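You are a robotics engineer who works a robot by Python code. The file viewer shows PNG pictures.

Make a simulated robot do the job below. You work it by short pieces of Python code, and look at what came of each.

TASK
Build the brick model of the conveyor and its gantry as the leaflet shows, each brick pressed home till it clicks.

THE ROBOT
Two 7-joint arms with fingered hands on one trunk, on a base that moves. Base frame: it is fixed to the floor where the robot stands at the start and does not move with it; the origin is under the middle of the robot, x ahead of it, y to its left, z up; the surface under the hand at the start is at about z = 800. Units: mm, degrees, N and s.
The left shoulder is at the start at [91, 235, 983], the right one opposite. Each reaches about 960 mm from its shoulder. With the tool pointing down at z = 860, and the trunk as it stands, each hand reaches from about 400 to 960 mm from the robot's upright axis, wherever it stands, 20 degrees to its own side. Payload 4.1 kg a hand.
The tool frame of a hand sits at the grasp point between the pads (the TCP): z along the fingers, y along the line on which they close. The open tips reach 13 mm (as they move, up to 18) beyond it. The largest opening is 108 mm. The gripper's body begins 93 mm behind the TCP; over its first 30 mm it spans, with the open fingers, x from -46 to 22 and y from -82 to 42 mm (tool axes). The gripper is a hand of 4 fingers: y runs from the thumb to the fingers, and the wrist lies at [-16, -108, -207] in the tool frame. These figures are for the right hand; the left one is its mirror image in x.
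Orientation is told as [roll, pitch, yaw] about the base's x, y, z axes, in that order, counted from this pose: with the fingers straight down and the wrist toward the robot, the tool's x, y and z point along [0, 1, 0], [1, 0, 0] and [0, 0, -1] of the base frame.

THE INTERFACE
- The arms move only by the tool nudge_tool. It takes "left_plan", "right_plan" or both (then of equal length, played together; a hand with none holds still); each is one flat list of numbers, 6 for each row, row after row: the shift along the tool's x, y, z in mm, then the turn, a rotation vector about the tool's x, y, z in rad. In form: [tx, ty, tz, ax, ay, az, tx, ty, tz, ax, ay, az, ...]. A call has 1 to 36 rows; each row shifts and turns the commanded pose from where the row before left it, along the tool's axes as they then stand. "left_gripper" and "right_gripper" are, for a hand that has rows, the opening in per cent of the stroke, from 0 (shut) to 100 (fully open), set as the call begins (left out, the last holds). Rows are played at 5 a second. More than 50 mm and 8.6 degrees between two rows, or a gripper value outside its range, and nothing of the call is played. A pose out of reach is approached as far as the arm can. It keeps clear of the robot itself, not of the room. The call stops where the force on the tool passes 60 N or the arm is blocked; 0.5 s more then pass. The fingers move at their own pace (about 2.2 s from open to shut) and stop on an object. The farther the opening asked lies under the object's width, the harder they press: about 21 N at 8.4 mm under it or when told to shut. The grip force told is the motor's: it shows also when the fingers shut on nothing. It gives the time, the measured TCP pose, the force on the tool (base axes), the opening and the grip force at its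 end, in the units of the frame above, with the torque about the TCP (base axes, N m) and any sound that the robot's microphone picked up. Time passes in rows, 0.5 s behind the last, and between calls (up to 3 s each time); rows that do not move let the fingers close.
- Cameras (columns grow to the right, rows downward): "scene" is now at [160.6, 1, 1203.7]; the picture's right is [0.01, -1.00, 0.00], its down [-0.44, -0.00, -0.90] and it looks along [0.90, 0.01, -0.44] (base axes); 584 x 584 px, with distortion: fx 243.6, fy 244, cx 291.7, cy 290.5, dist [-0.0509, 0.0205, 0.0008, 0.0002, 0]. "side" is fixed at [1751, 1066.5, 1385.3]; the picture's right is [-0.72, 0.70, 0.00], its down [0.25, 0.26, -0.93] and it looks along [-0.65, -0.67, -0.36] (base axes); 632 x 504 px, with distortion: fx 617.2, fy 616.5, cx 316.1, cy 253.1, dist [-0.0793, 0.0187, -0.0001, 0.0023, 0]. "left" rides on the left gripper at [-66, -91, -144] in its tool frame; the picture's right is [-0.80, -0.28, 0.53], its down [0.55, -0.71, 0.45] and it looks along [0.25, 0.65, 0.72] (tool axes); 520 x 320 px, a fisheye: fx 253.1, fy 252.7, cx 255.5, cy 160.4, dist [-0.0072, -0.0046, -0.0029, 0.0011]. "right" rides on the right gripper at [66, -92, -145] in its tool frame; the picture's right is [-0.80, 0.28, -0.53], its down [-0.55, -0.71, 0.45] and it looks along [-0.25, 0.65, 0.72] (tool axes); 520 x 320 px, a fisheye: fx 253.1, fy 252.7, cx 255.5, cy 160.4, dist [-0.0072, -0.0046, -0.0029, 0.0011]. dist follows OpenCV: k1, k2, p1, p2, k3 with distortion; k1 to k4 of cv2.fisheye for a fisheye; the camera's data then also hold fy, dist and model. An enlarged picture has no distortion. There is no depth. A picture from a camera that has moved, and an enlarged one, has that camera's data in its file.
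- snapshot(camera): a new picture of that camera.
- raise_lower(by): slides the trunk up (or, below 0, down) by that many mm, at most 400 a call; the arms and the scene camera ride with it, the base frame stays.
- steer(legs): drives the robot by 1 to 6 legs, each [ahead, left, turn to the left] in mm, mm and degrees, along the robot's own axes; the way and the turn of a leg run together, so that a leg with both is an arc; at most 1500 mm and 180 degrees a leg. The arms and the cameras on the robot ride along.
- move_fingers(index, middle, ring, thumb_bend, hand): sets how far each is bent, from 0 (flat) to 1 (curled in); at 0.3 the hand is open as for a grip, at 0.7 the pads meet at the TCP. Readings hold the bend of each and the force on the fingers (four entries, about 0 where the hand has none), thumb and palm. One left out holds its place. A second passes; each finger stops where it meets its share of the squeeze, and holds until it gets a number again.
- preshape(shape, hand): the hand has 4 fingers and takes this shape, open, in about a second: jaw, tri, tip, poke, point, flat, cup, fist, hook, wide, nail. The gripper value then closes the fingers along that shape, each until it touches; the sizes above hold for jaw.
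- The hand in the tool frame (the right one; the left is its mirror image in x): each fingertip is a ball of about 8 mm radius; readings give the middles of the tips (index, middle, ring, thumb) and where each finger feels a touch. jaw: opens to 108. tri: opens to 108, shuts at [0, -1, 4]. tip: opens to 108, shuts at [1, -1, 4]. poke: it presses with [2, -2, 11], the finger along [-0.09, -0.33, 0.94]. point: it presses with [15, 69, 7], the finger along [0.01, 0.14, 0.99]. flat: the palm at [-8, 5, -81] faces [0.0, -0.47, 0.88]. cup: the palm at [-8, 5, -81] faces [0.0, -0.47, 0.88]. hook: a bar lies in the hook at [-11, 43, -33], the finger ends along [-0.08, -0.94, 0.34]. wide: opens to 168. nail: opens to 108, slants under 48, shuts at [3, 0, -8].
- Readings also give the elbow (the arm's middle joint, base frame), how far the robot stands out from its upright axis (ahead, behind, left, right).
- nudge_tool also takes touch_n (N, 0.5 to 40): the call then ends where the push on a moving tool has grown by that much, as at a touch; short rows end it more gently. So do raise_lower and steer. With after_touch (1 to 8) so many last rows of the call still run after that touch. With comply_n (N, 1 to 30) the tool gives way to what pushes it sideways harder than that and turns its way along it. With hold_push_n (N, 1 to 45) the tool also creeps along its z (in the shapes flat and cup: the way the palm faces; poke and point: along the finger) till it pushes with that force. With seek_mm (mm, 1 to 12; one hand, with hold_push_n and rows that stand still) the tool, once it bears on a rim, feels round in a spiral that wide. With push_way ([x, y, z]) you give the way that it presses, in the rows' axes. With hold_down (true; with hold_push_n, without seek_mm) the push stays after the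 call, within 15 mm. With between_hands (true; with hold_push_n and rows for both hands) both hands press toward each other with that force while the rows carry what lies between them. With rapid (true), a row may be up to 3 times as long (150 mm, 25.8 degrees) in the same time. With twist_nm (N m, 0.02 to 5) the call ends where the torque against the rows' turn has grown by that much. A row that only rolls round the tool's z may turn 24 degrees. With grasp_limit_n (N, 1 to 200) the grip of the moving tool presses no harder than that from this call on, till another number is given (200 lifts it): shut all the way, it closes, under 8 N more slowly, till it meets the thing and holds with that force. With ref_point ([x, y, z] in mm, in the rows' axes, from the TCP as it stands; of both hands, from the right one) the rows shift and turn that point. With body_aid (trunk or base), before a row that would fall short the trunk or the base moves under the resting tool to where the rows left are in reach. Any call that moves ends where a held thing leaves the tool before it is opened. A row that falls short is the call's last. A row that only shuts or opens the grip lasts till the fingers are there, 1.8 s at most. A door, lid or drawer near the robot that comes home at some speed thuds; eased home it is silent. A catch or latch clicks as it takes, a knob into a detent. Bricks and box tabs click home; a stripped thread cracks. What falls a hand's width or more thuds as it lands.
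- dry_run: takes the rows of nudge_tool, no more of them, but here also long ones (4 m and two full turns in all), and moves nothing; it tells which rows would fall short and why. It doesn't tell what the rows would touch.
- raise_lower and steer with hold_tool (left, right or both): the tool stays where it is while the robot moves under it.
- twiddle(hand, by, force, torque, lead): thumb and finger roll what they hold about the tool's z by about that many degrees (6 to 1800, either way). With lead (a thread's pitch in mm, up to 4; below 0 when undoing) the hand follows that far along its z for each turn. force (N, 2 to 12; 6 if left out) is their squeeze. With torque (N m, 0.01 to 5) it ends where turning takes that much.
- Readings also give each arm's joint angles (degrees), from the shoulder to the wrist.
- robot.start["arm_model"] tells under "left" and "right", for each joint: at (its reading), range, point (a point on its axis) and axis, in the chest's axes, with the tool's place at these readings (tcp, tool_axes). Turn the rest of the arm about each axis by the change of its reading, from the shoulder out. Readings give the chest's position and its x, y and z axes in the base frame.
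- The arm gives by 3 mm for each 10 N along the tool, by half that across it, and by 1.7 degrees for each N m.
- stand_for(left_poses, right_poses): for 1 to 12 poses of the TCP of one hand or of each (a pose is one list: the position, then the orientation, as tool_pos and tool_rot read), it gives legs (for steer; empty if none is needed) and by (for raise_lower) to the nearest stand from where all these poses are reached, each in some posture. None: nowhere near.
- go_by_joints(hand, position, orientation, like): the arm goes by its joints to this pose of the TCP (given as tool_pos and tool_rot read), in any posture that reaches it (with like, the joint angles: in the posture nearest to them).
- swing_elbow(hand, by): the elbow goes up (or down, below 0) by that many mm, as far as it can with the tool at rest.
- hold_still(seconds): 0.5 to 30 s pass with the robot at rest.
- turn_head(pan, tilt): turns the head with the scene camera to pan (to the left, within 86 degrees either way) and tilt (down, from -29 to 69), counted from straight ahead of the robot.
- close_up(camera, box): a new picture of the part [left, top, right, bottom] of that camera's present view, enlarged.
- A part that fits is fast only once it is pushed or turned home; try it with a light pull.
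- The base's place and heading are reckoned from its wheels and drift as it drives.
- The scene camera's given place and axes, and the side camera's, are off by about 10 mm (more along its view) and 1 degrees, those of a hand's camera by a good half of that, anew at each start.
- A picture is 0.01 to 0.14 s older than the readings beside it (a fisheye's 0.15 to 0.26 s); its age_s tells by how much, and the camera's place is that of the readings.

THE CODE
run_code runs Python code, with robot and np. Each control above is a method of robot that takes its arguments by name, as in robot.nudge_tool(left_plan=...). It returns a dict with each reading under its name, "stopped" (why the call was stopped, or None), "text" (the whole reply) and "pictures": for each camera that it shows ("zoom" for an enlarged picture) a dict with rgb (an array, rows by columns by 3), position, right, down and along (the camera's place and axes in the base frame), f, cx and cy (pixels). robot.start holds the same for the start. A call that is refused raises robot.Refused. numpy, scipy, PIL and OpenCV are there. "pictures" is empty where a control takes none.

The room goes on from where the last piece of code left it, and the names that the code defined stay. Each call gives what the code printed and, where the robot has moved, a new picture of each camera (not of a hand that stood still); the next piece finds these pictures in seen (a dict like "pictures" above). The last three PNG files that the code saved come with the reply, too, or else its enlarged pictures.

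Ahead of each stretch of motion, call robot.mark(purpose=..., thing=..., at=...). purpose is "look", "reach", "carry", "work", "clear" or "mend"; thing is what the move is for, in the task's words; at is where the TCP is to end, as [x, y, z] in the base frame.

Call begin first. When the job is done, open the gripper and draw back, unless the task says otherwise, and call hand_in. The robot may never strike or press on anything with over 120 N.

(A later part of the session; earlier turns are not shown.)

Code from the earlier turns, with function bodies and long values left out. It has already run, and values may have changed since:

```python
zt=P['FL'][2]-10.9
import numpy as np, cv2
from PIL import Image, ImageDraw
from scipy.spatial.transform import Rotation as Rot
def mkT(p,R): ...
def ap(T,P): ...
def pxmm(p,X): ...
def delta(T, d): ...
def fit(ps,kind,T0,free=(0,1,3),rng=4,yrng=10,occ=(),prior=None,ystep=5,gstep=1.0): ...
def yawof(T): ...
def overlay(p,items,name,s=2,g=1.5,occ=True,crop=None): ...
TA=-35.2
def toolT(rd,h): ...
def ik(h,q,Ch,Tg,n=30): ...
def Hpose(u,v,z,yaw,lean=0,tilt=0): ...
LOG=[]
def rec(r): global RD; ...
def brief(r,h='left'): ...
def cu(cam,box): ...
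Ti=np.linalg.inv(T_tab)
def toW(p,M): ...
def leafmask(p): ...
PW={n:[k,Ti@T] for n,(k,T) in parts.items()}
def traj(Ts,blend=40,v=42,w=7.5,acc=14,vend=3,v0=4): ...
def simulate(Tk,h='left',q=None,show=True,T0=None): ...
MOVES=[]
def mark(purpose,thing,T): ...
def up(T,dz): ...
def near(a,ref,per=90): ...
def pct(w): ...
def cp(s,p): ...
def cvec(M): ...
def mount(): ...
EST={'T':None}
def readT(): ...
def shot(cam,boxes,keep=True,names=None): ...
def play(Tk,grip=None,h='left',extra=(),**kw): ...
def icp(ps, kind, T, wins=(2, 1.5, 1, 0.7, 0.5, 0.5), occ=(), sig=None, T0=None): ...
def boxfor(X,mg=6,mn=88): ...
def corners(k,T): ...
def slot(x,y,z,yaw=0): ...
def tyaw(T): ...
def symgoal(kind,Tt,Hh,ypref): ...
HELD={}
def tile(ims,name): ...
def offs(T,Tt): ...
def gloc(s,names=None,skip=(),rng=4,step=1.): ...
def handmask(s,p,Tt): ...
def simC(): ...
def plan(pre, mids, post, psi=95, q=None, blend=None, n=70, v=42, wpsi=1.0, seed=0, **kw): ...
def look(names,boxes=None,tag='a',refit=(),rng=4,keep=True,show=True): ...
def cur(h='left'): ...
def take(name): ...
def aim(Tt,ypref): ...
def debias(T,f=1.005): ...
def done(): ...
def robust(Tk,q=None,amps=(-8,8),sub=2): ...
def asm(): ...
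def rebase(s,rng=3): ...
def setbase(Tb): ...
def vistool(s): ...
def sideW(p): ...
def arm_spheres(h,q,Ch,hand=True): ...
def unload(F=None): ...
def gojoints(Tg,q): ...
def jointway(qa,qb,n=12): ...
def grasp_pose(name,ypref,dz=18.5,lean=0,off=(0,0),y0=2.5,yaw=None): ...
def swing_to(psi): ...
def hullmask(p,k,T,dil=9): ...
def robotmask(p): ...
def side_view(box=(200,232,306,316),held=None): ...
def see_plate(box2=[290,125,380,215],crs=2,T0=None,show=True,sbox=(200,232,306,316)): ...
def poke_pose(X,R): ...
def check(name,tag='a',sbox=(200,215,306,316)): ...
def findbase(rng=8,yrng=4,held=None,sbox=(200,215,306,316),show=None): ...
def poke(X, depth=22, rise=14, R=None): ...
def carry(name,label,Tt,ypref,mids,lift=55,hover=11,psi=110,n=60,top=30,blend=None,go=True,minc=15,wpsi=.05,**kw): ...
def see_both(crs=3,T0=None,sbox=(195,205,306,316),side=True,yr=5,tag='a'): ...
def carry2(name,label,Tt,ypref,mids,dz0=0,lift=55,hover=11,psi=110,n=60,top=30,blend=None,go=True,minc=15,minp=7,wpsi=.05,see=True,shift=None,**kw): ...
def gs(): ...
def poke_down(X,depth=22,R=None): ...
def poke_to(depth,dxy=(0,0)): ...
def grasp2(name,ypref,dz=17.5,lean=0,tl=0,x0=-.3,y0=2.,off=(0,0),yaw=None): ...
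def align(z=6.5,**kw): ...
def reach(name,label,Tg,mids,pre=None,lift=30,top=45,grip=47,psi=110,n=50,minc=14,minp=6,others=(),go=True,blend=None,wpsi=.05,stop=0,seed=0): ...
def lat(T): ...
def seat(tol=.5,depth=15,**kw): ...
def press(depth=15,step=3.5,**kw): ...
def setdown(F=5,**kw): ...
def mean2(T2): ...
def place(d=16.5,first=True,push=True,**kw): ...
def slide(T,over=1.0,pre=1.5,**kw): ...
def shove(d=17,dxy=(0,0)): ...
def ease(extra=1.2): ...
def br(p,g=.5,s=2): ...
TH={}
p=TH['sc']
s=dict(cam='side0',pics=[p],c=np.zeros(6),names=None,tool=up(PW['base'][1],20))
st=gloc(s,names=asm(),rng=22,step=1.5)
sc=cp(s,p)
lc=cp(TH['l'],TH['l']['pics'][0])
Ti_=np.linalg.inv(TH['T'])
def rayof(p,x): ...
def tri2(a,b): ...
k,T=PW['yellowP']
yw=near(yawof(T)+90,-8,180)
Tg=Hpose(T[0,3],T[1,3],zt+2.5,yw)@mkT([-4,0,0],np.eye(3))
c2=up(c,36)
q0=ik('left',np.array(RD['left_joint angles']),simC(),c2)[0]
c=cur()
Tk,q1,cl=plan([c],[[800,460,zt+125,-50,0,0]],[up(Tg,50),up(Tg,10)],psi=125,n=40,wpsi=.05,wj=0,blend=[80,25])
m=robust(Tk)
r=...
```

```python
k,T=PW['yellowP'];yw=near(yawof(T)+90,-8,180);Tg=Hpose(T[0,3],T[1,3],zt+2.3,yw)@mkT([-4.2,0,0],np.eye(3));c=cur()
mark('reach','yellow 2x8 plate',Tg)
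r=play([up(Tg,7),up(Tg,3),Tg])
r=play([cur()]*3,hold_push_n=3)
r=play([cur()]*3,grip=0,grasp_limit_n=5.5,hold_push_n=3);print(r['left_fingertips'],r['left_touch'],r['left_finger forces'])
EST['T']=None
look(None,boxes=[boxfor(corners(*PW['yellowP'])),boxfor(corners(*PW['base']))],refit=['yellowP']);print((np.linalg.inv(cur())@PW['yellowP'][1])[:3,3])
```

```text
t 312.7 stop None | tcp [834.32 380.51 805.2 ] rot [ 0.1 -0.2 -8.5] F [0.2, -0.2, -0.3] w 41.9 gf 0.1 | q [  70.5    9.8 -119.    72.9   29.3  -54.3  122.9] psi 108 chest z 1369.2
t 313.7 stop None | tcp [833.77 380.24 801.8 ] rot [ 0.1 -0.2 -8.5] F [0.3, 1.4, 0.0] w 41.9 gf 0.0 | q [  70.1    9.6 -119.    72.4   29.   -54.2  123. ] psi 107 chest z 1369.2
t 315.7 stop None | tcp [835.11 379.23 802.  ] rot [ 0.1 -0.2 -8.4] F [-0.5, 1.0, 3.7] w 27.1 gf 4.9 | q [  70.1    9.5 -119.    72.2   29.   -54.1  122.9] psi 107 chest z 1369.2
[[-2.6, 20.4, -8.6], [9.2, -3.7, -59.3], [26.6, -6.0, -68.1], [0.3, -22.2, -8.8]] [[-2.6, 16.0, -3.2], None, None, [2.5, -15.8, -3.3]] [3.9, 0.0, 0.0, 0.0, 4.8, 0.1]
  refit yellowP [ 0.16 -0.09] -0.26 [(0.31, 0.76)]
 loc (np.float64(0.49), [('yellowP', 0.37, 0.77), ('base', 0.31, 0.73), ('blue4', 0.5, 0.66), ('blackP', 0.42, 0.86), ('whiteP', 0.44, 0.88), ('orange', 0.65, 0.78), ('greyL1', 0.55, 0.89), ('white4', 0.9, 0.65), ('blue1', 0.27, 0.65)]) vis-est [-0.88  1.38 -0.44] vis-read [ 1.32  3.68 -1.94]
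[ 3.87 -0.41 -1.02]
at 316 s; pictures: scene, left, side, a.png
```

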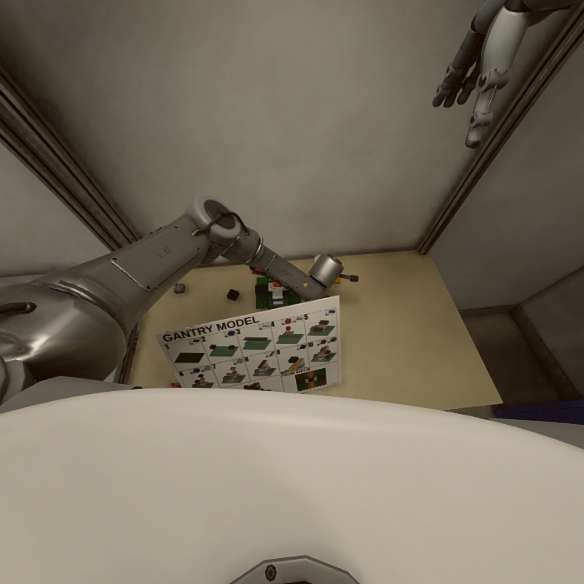

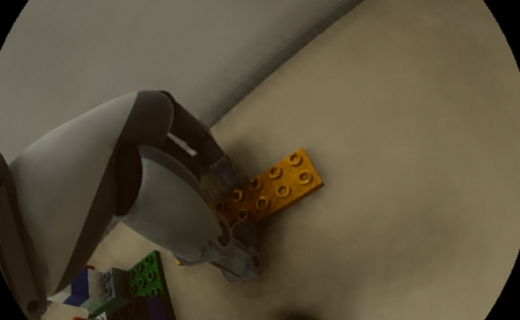

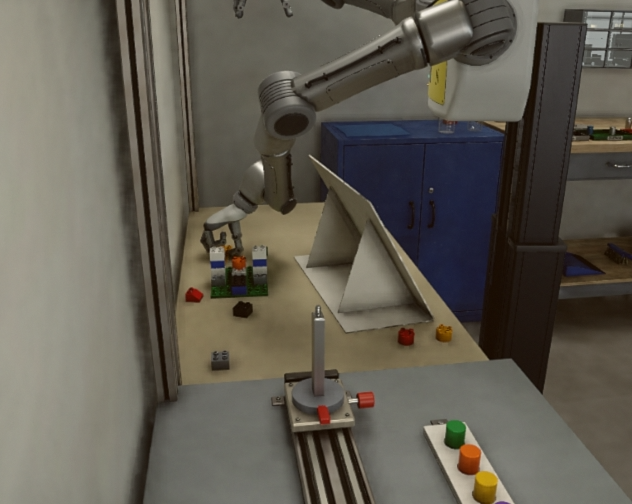

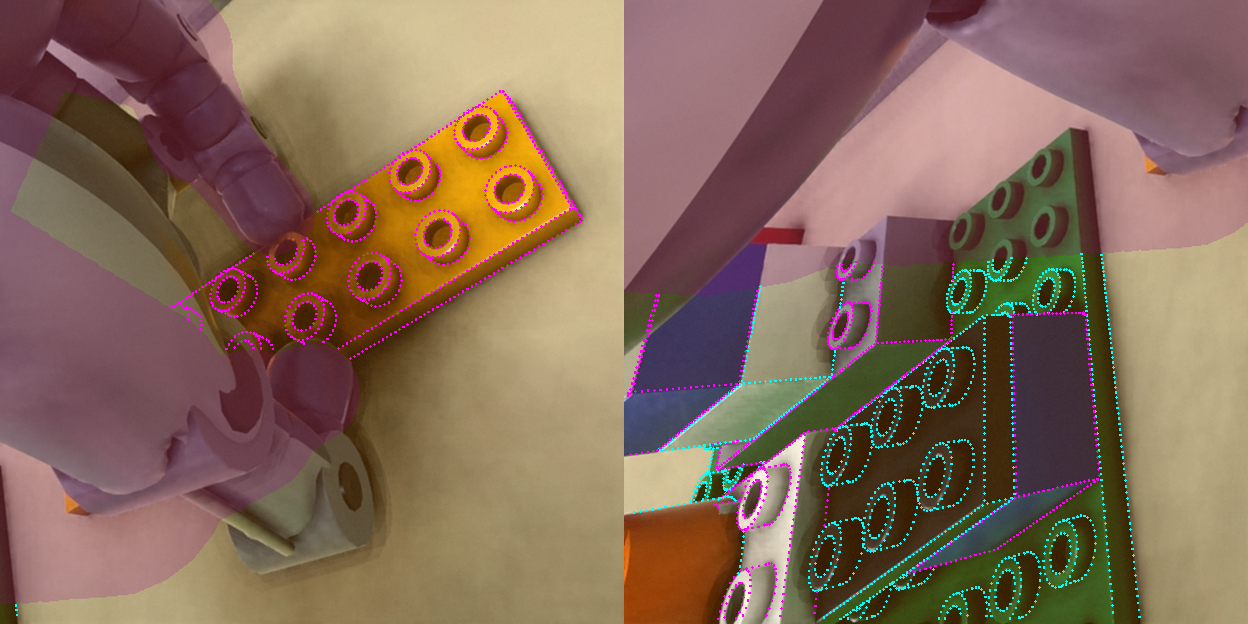

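```python
take('yellowP');HELD['label']='yellow 2x8 plate';Tp=aim(slot(0,0,83.2,90),-92);print(Tp[:3,3],tyaw(Tp))
c=cur();mark('carry','yellow 2x8 plate',Tp)
r=play([up(c,z) for z in(3,8,15,23,32,42,50,50)]);print(r['left_fingertips'],r['left_touch'],r['left_finger forces'])
def see_hang(box2=[235,130,345,240],crs=3):
    k=HELD['kind'];s=shot('left',[boxfor(corners(k,cur()@HELD['H'])),box2],keep=False);s['c']=cvec(np.linalg.inv(s['tool']@mount())@cur()@mount());Tv=vistool(s);T=Tv@HELD['H']
    ps=[cp(s,q) for q in s['pics']]
    for p in ps: p['mask']=handmask(s,p,Tv)
    best=None
    for a in(-12,-6,0,6,12):
        Ta=Tv@mkT([4,0,-1],Rot.from_rotvec([0,np.radians(a),0]).as_matrix())@mkT([-4,0,1],np.eye(3))@HELD['H'];Ta=up(Ta,-1.5)
        T1,sc=fit(ps,k,Ta,rng=crs,yrng=0,free=(0,1,2,3,4,5))
        if best is None or sc>best[0]: best=(sc,T1)
    T2,st,sd=icp(ps,k,best[1],wins=(1,.7,.5,.5));print(round(best[0],2),st,offs(T2,T));HELD['H']=np.linalg.inv(Tv)@T2;print('in tool',HELD['H'][:3,3],'normal',HELD['H'][:3,2])
    tile([overlay(p,[(k,T2)],None,s=1.4,g=2) for p in ps],'c.png')
see_hang()
```

```text
[793.91 556.29 883.27] -91.64099057991695
t 317.4 stop None | tcp [834.54 379.68 850.2 ] rot [ 0.1 -0.2 -8.5] F [-0.2, 0.4, -0.8] w 25.1 gf 5.4 | q [  75.    13.4 -116.8   81.5   31.1  -58.2  122.8] psi 109 chest z 1367.4
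[[-2.6, 20.4, -8.6], [8.1, -3.2, -61.1], [27.4, -4.8, -70.0], [-0.4, -20.5, -9.4]] [[2.7, 17.4, -1.5], None, None, [4.9, -14.8, -0.9]] [4.5, 0.0, 0.0, 0.0, 4.1, 0.0]
0.5 [(0.31, 0.82), (0.39, 0.92)] ('offset', array([-0.4 ,  0.92, -1.86]), 'rot', array([-1.19,  6.54, -0.54]))
in tool [4.27 0.5  0.84] normal [-0.11  0.02 -0.99]
at 317 s; pictures: scene, left, side, c.png
```

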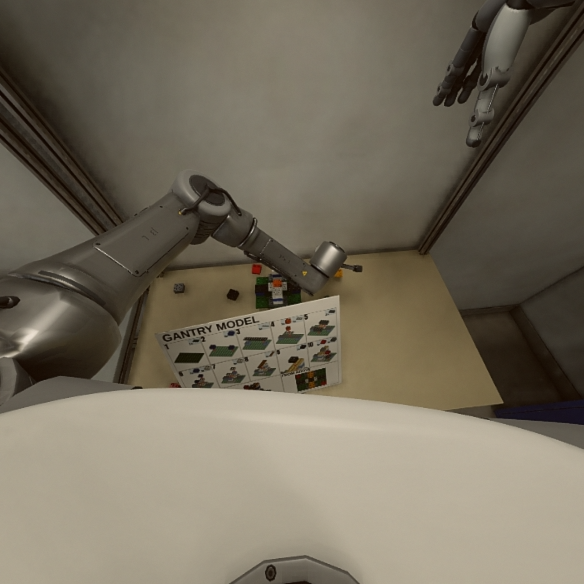

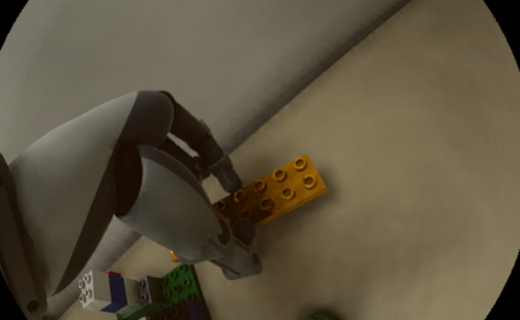

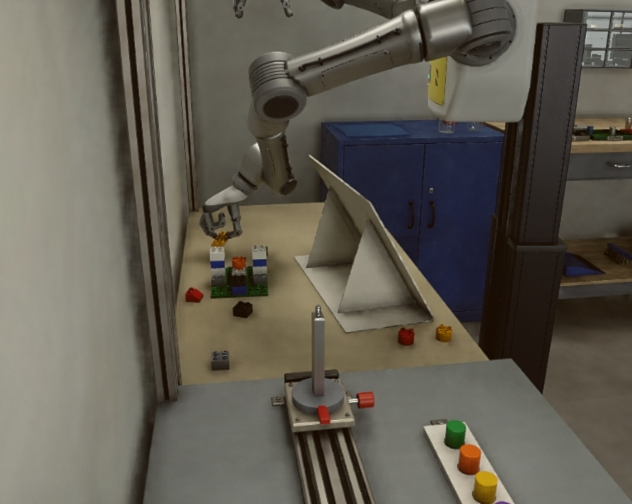

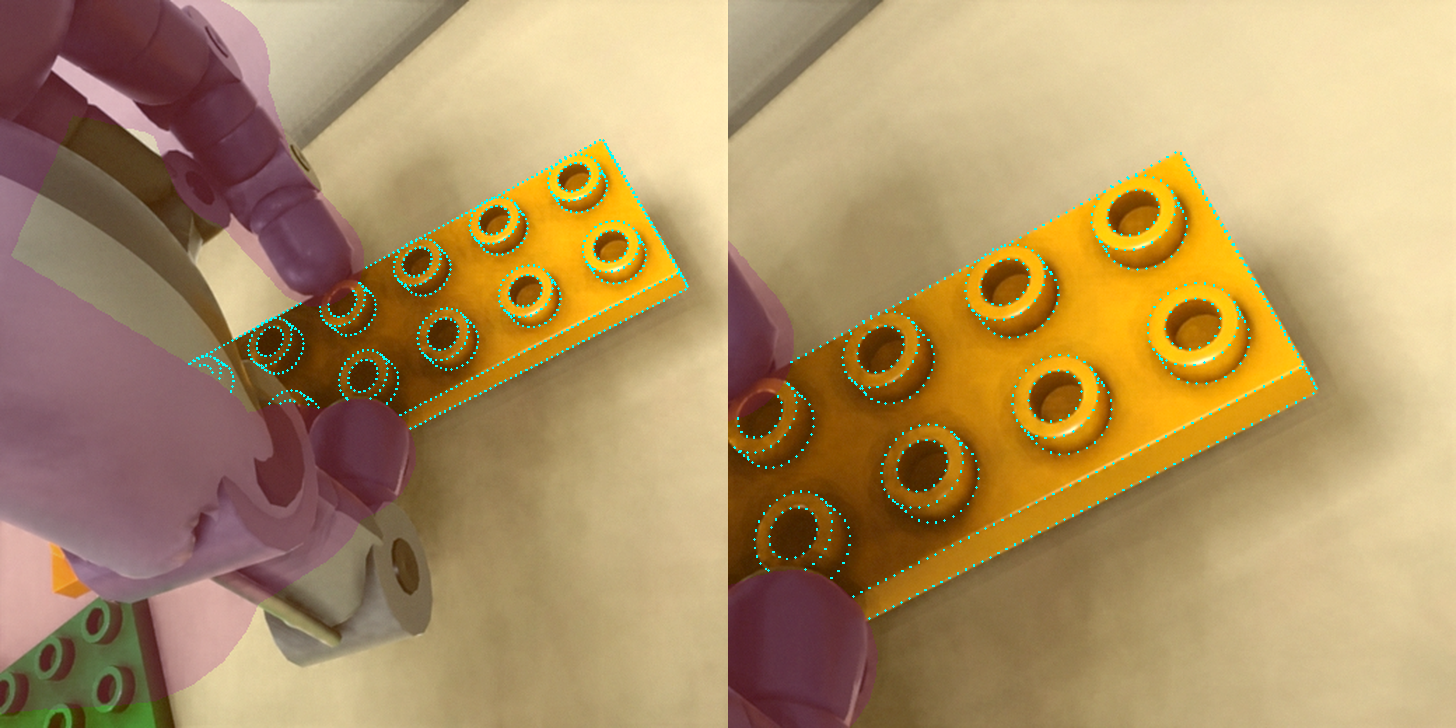

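```python
Tp=aim(slot(0,0,83.2,90),-92);c=cur();print(Tp[:3,3],tyaw(Tp),Tp[:3,2])
Tk,q1,cl=plan([c,up(c,45)],[[815,450,zt+122,-50,-4,0]],[up(Tp,32),up(Tp,13)],psi=120,n=40,wpsi=.05,wj=0,blend=[25,60,14],v=28);m=robust(Tk)
if m>15 and cl['parts']>8:
    mark('carry','yellow 2x8 plate',Tp);r=play(Tk+[Tk[-1]]);print(r['left_touch'],r['left_finger forces'])
    T2=see_plate(box2=[235,130,345,240],sbox=(195,205,306,316))
```

```text
[793.66 557.2  885.59] -91.0101295115618 [-0.11 -0.02 -0.99]
plan n 16 x [ 0.   0.   0.   0.  -0.1 -0.1] clear {'leaf': 43, 'nb': 155, 'wall': 60, 'parts': 28} err 0.0 psi 122 J6max 19 dq 9 q [  76.   45. -122.   86.   -6.   19.   80.]
 robust (leaf,nb,wall,psi,J6) [(40, 155, 60, 125, 18), (46, 154, 60, 120, 20)]
t 321.2 stop stopped in row 17 (left hand): the held thing left the tool; the commanded pose is now the measured one | tcp [790.78 555.51 902.2 ] rot [ -6.5  -1.5 -91.2] F [-0.7, -0.4, -0.2] w 8.5 gf 0.1 | q [  75.6   45.5 -121.5   86.4   -7.4   19.1   80.6] psi 122 chest z 1368.9
   > stopped in row 17 (left hand): the held thing left the tool; the commanded pose is now the measured one
Traceback (most recent call last):
  File "code152", line 4, in <module>
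    mark('carry','yellow 2x8 plate',Tp);r=play(Tk+[Tk[-1]]);print(r['left_touch'],r['left_finger forces'])
                                                                  ~^^^^^^^^^^^^^^
KeyError: 'left_touch'
at 321 s; pictures: scene, left, side
```

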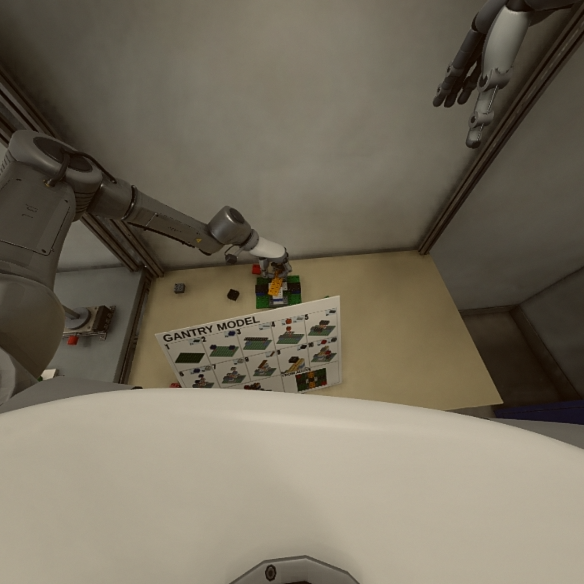

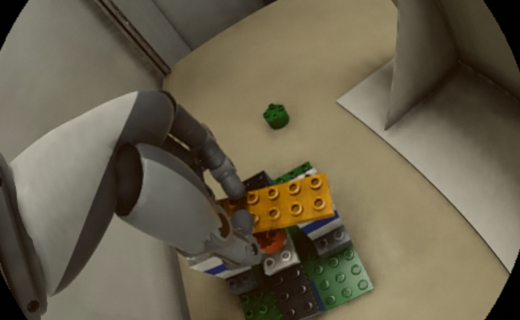

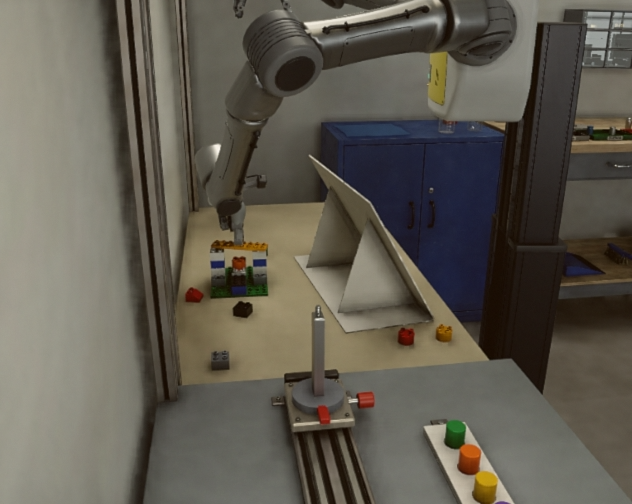

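View /workdir/runs/start0/a.png

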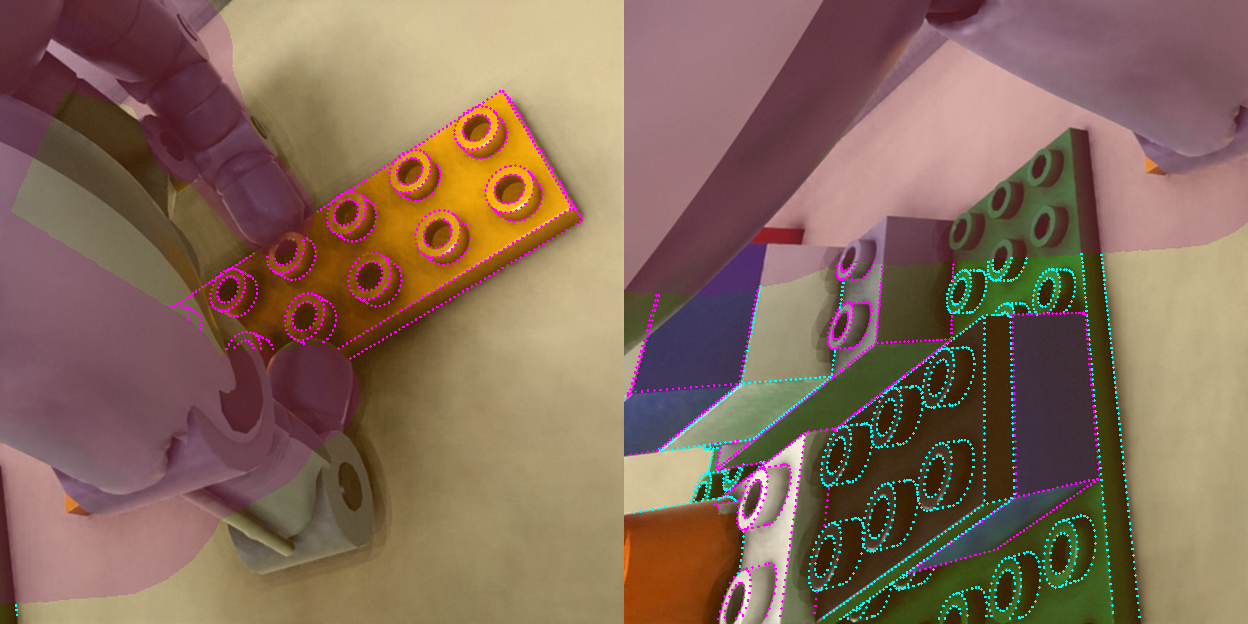

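```python
EST['T']=None;print(RD['left_fingertips'],RD.get('heard'))
GOAL=HELD['goal'].copy();k='p28'
sv=sideW(cu('side',(200,228,280,292)));Image.fromarray(br(sv,.55,2)).save('b.png')
s=shot('left',[(180,140,380,320),(235,150,345,250)],keep=False);Image.fromarray(br(s['pics'][0],.55,1.9)).save('c.png')
sc=toW(cu('scene',(245,258,310,323)),Ti);Image.fromarray(br(sc,.55,1.6)).save('d.png')
```

```text
[[-2.7, 13.6, -7.5], [9.1, -3.9, -52.2], [27.8, -8.1, -60.2], [-1.2, -13.0, -8.4]] None
at 321 s; pictures: b.png, c.png, d.png
```

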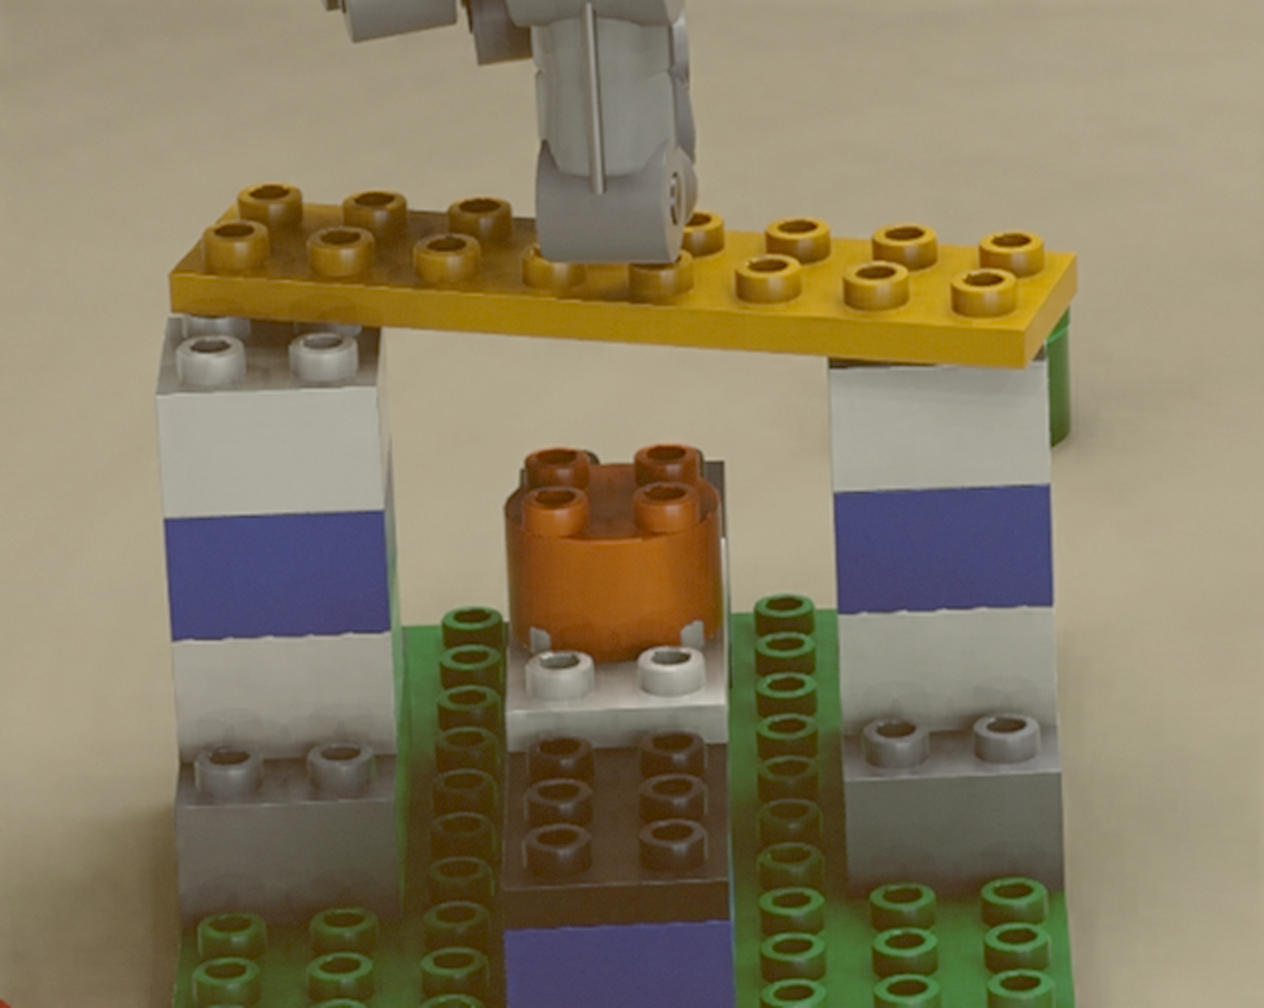

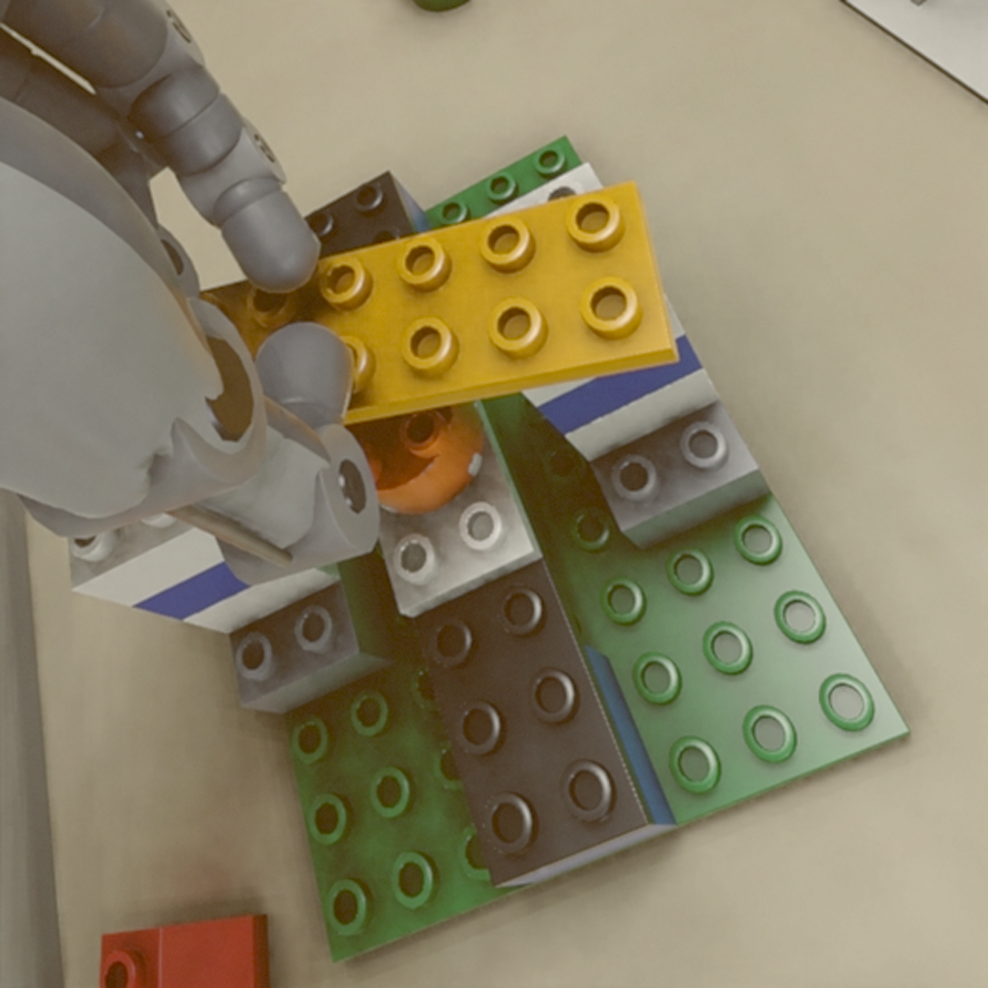

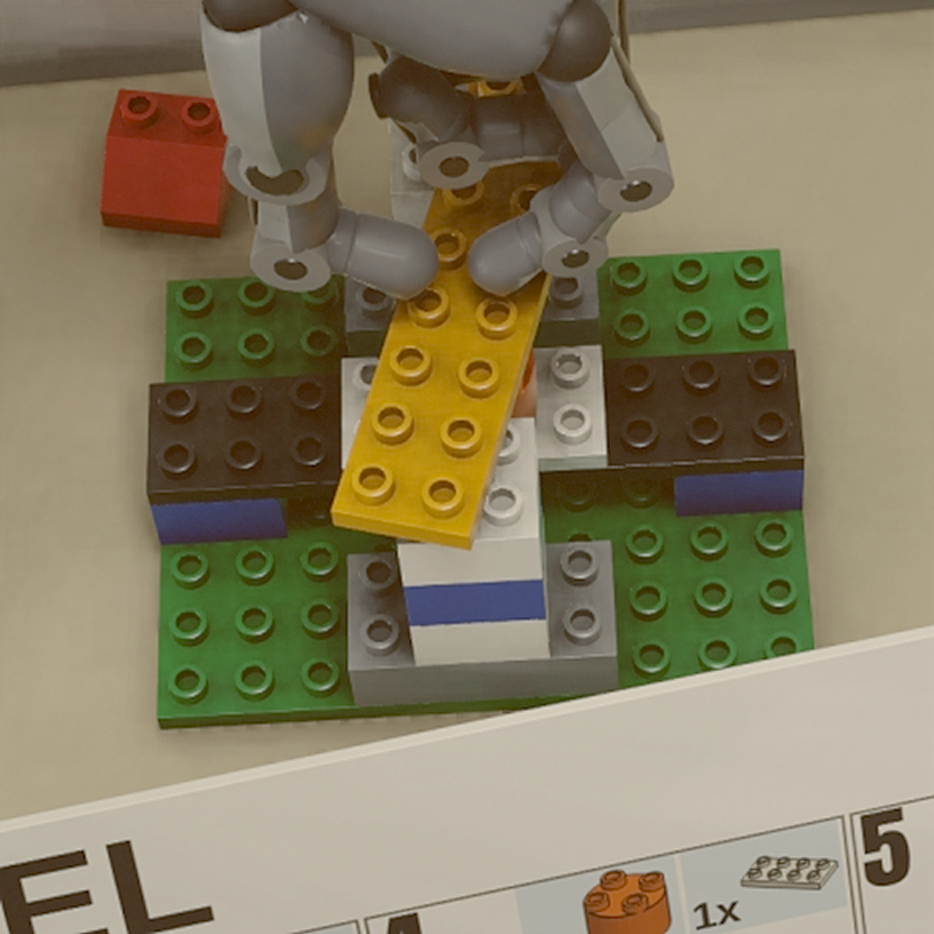

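```python
findbase(held=('p28',delta(GOAL,[0,0,4.3,-14])))
GOAL=symgoal('p28',slot(0,0,83.2,90),HELD['H'],-92)
T0=delta(GOAL,[-2,0,4.3,-14]);HELD['goal']=GOAL
def see_free(k,T0,crs=4,yr=5,sbox=(195,205,306,316),free=(0,1,3),box2=(235,150,345,250)):
    s=shot('left',[boxfor(corners(k,T0)),boxfor(corners(*PW['base'])),box2],keep=False);s['c']=cvec(np.linalg.inv(s['tool']@mount())@cur()@mount())*.5;Tv=vistool(s)
    for p in s['pics']: q=cp(s,p);p['mask']=hullmask(q,k,T0,15)|handmask(s,q,Tv)
    st=gloc(s,names=asm(),rng=5);Tv=vistool(s);EST['T']=Tv;print(' loc',st[0],'vis-read',Tv[:3,3]-readT()[:3,3])
    ps=[cp(s,s['pics'][i]) for i in(0,2)]
    for p in ps: p['mask']=handmask(s,p,Tv)
    sv=side_view(sbox,held=(k,T0));ps.append(sv)
    T1,sc=fit(ps,k,T0,rng=crs,yrng=yr,ystep=2,free=free);T2,st_,sd=icp(ps,k,T1,wins=(1,.7,.5,.5));print(round(sc,2),st_,offs(T2,HELD['goal']),lat(T2))
    tile([overlay(ps[0],[(k,T2)],None,s=1.4,g=2.2),overlay(sv,[(k,T2)],None,s=1.45,g=2.1)],'c.png');return T2
TY=see_free('p28',T0)
```

```text
base shift [-0.    0.    0.12] score 0.46
 loc 0.46 vis-read [ 2.41  1.73 -1.93]
 side (np.float64(0.45), [('base', 0.46, 0.76), ('blue2', 0.74, 0.74), ('blue4', 0.39, 0.69), ('blackP', 0.5, 0.69), ('whiteP', 0.52, 0.71), ('orange', 0.53, 0.55), ('greyL1', 0.43, 0.55), ('greyL2', 0.34, 0.75), ('white2', 0.26, 0.86), ('white4', 0.39, 0.79), ('blue1', 0.31, 0.9), ('blue3', 0.23, 0.94), ('white1', 0.44, 0.78), ('white3', 0.45, 0.89)])
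0.48 [(0.41, 0.73), (0.55, 0.9), (0.35, 0.63)] ('offset', array([3.33, 3.16, 4.17]), 'rot', array([  0.28,   0.03, -16.07])) [-3.43 -3.05  4.17]
at 321 s; pictures: c.png
```

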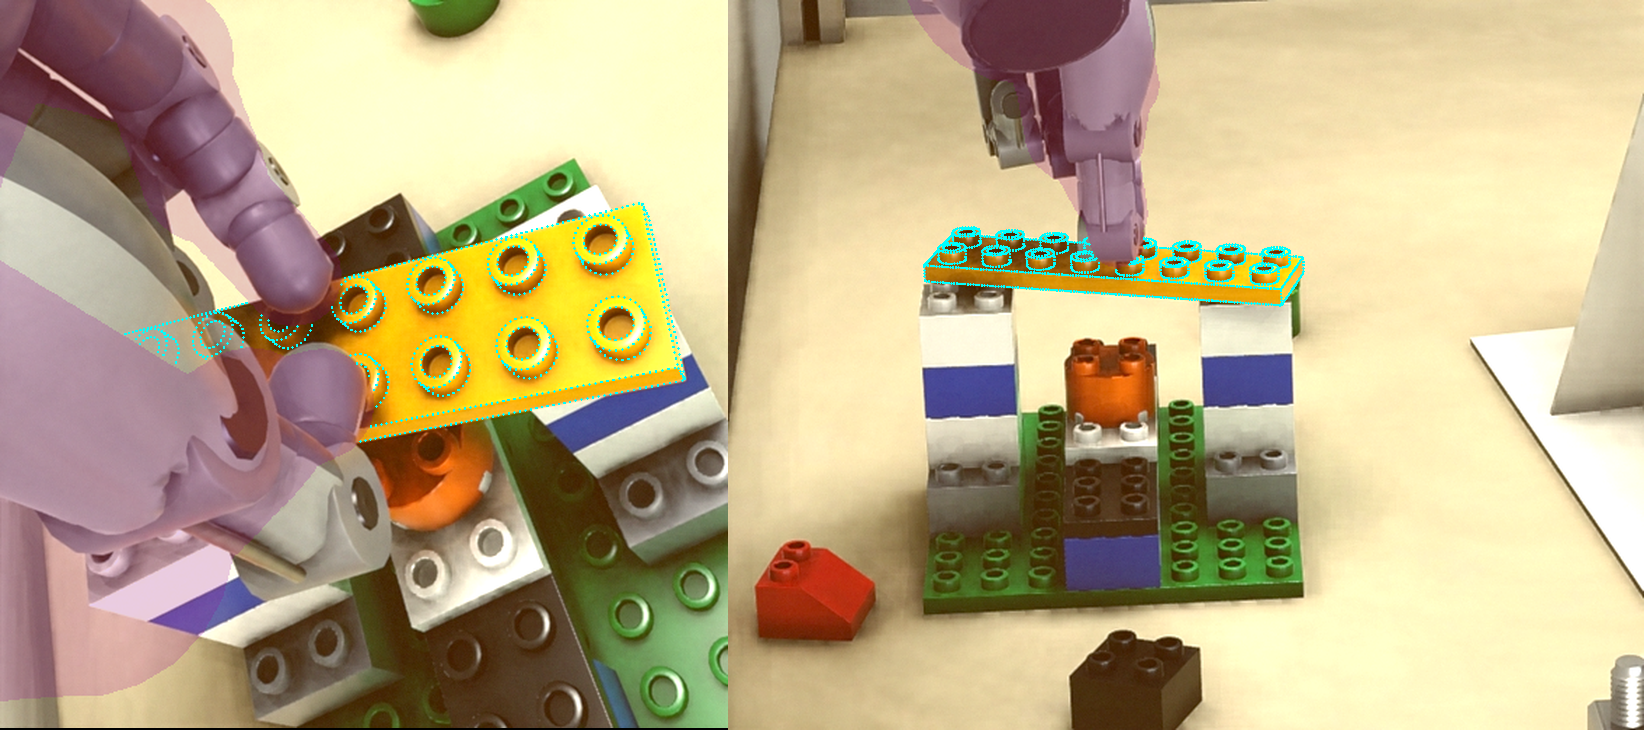

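```python
PW['yellowP']=['p28',TY.copy()];HELD.clear()
yw=near(yawof(TY)+90,-100,180);Pm=ap(TY,[0,0,2.8]);Tg=Hpose(Pm[0],Pm[1],Pm[2],yw)@mkT([-.3,1.,-3.5],np.eye(3));print(yw,Tg[:3,3]-[0,0,zt])
c=cur();Tu=up(Tg,30);Tk=[up(c,6)]+traj([up(c,6),Tu],v=12,w=6,acc=8,v0=6);Q,w=simulate(Tk+[Tg])
if w['leaf'][0]>15:
    mark('mend','yellow 2x8 plate',Tg);r=play(Tk)
    r=rec(robot.preshape(shape='tri',hand='left'));brief(r)
    c=cur();Tk=[up(Tg,z) for z in(28,24,19,14,9,5,2,0,0)];r=play(Tk,grip=pct(46),grasp_limit_n=12);print(r['left_fingertips'])
    HELD['goal']=GOAL;PW.pop('yellowP');TY=see_free('p28',TY,crs=1,yr=0);PW['yellowP']=['p28',TY.copy()];print('in tool',(np.linalg.inv(cur())@TY)[:3,3])
```

```text
-107.87175086418324 [793.77 552.7   93.67]
sim n 6 err 0.0 worst {'leaf': (140, 0), 'nb': (155, 2), 'wall': (73, 4)} q [  77.   43. -122.   82.  -13.   26.   71.] psi [122, 122, 123, 123, 123, 122, 122] maxdq 4.0
t 322.9 stop None | tcp [792.24 550.67 926.7 ] rot [   0.1   -0.5 -108. ] F [0.4, -0.4, 0.2] w 0.0 gf 5.6 | q [  79.9   44.8 -122.6   86.   -13.7   25.6   72.9] psi 123 chest z 1368.9
t 323.8 stop None | tcp [792.19 550.75 926.5 ] rot [   0.    -0.5 -108. ] F [0.6, 0.4, 0.1] w 100.7 gf 0.1 | q [  79.9   44.7 -122.6   86.   -13.7   25.6   72.9] psi 123 chest z 1368.9
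t 325.8 stop None | tcp [791.85 550.88 895.6 ] rot [   0.    -0.5 -108. ] F [0.2, -0.2, 0.7] w 47.0 gf 0.0 | q [  76.5   42.8 -121.8   82.6  -13.4   25.5   70.9] psi 122 chest z 1368.9
[[-10.2, 30.6, 4.5], [8.8, 30.4, 2.8], [26.6, -8.3, -58.4], [3.2, -30.4, 2.7]]
 loc 0.48 vis-read [1.43 1.91 1.19]
 side (np.float64(0.45), [('base', 0.46, 0.76), ('blue2', 0.76, 0.74), ('blue4', 0.37, 0.7), ('blackP', 0.5, 0.7), ('whiteP', 0.51, 0.71), ('orange', 0.56, 0.57), ('greyL1', 0.46, 0.57), ('greyL2', 0.34, 0.77), ('white2', 0.26, 0.85), ('white4', 0.45, 0.81), ('blue1', 0.29, 0.91), ('blue3', 0.24, 0.93), ('white1', 0.44, 0.72), ('white3', 0.45, 0.88)])
0.51 [(0.33, 0.85), (0.53, 0.9), (0.4, 0.68)] ('offset', array([3.34, 3.14, 4.16]), 'rot', array([  0.42,   0.06, -16.05])) [-3.44 -3.04  4.16]
in tool [ 0.77 -1.12  8.33]
at 326 s; pictures: scene, left, side, c.png
```

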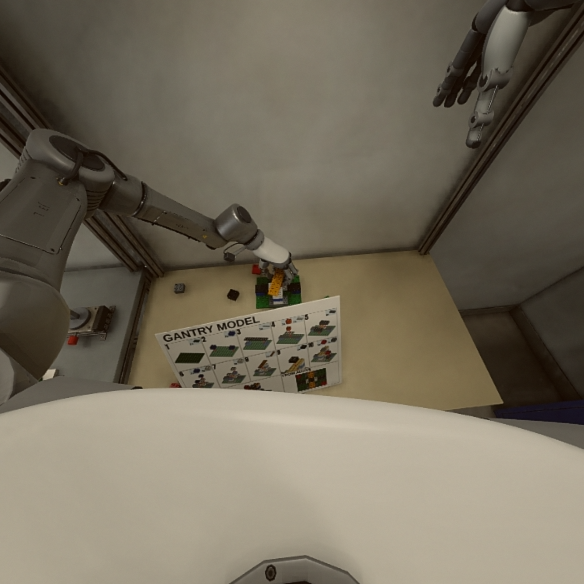

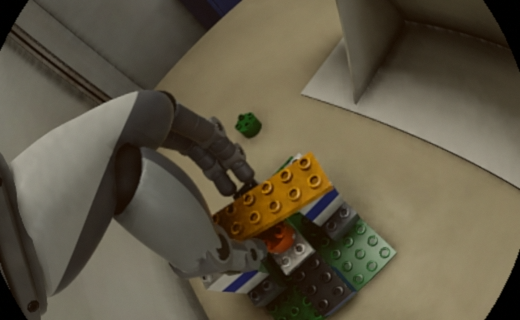

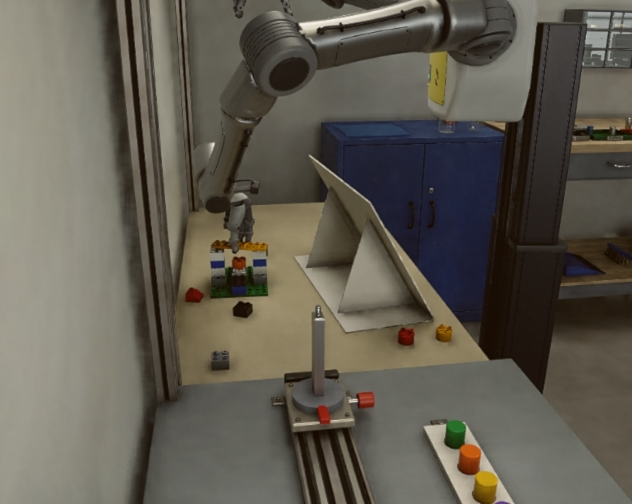

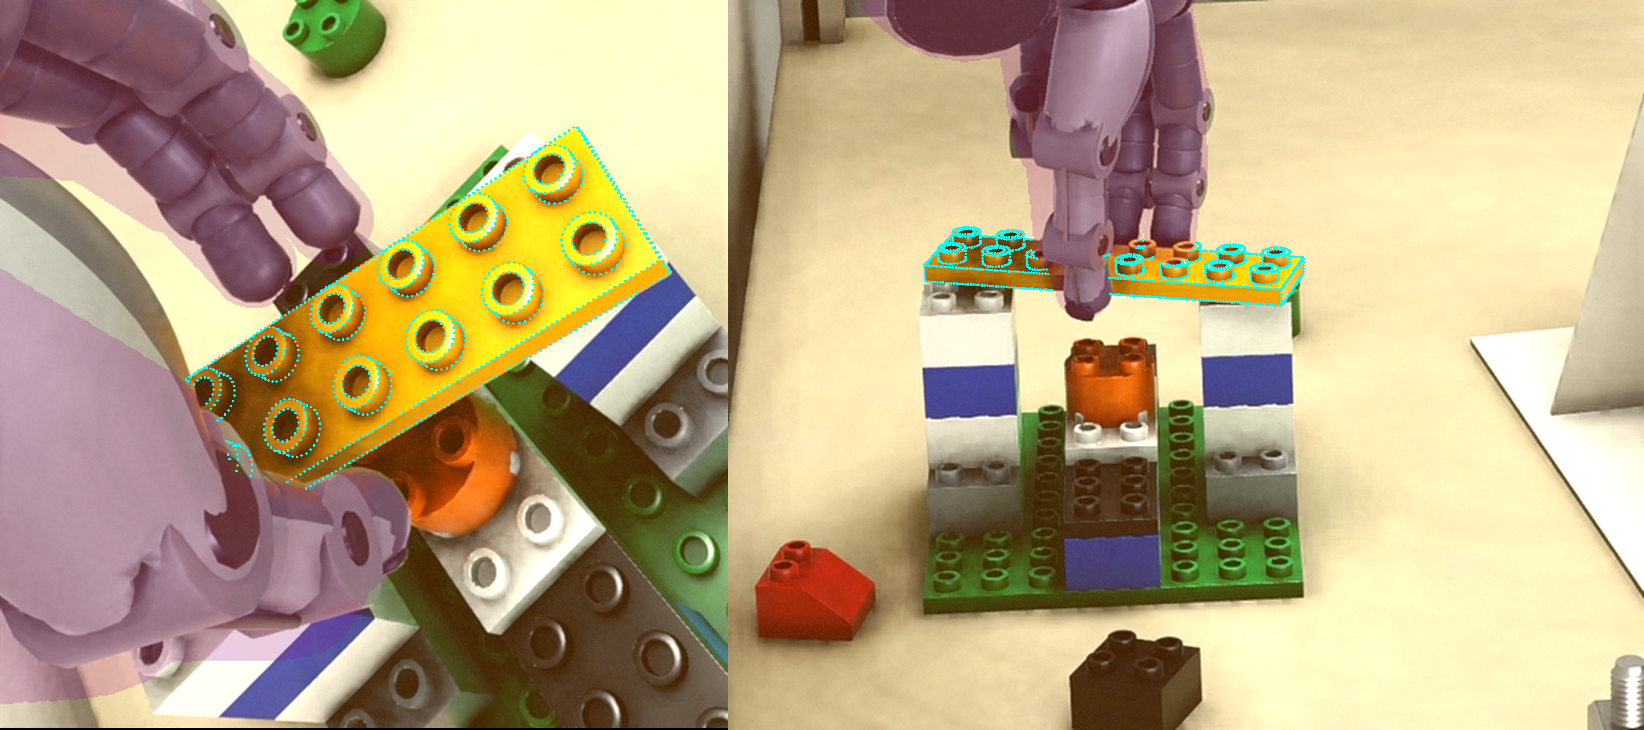

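```python
def intool(k,T0,boxes,crs=2):
    s=shot('left',boxes,keep=False);s['c']=cvec(np.linalg.inv(s['tool']@mount())@cur()@mount());Tv=vistool(s);ps=[cp(s,q) for q in s['pics']]
    for p in ps: p['mask']=handmask(s,p,Tv)
    T1,sc=fit(ps,k,T0,rng=crs,yrng=0,free=(0,1,2,3,4,5));T2,st,sd=icp(ps,k,T1,wins=(1,.7,.5,.5));T2=debias(T2,1.003);Hh=np.linalg.inv(Tv)@T2;print(round(sc,2),st,'in tool',Hh[:3,3],'normal',Hh[:3,2]);return Hh
for dz in(0,2.5): Hh=intool('p28',up(TY,dz),[boxfor(corners('p28',TY)),(235,140,345,250)])
```

```text
0.55 [(0.37, 0.85), (0.54, 0.9)] in tool [ 1.11 -0.71  8.92] normal [-0.01 -0.   -1.  ]
0.55 [(0.37, 0.85), (0.54, 0.9)] in tool [ 1.11 -0.71  8.92] normal [-0.01 -0.   -1.  ]
at 326 s; pictures: 582_zoom.png, 583_zoom.png, 584_zoom.png
```

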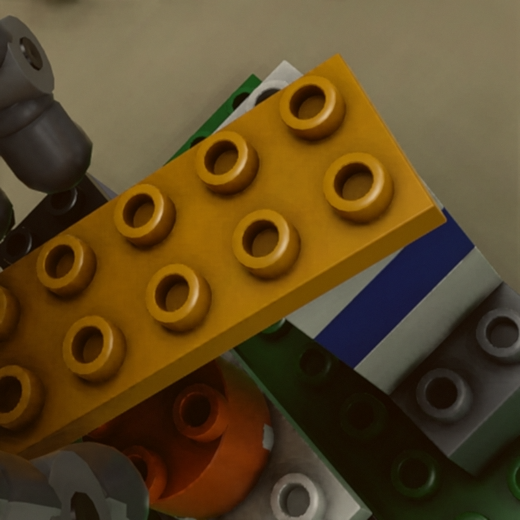

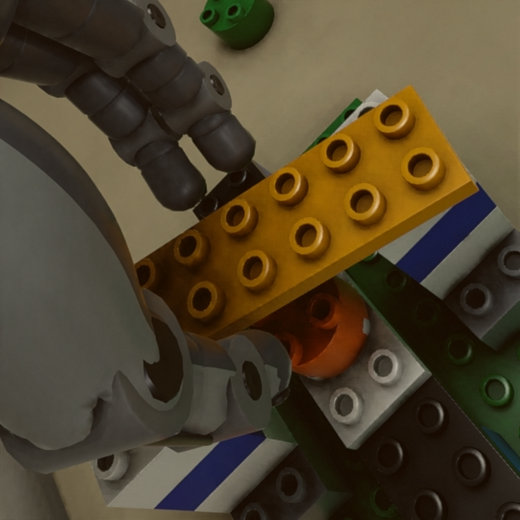

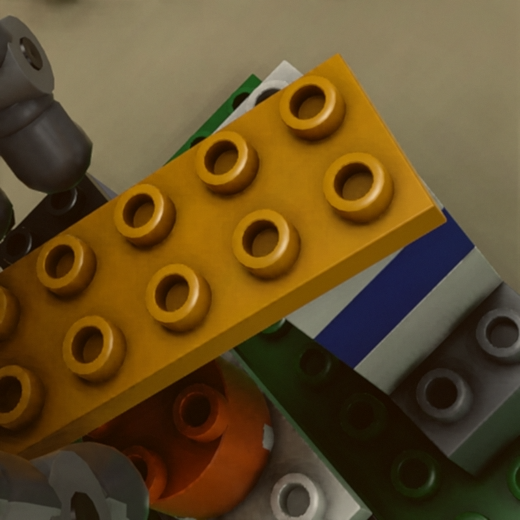

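```python
c=up(cur(),-2.4);r=play([c,c])
Hh=intool('p28',TY,[boxfor(corners('p28',TY)),(235,140,345,250)],crs=1)
if 5<Hh[2,3]<7.3:
    r=play([cur()],grip=0,grasp_limit_n=12);print(r['left_fingertips'],r.get('left_touch'),r['left_finger forces'])
    Hh=intool('p28',TY,[boxfor(corners('p28',TY)),(235,140,345,250)],crs=2)
```

```text
t 326.4 stop None | tcp [791.13 550.86 892.9 ] rot [   0.    -0.5 -108. ] F [-0.1, -0.5, 0.3] w 47.2 gf 0.1 | q [  76.1   42.5 -121.7   82.1  -13.3   25.5   70.7] psi 122 chest z 1368.9
0.56 [(0.34, 0.86), (0.56, 0.91)] in tool [ 1.04 -0.65  5.46] normal [-0.01 -0.   -1.  ]
t 327.7 stop None | tcp [791.26 551.2  893.1 ] rot [   0.    -0.5 -108. ] F [-0.5, 0.8, 0.1] w 28.2 gf 12.2 | q [  76.1   42.6 -121.7   82.2  -13.3   25.5   70.7] psi 122 chest z 1368.9
[[-8.5, 21.1, 4.6], [8.3, 20.4, 3.9], [27.2, -7.9, -62.3], [0.4, -23.5, 2.7]] [[-9.1, 15.2, 3.8], [9.4, 15.3, 4.4], None, [1.1, -16.2, 3.1]] [3.8, 3.7, 0.0, 0.1, 7.6, 0.0]
0.55 [(0.38, 0.84), (0.55, 0.91)] in tool [ 0.61 -2.62  4.6 ] normal [-0.01 -0.   -1.  ]
at 328 s; pictures: scene, left, side, 587_zoom.png, 589_zoom.png, 590_zoom.png
```

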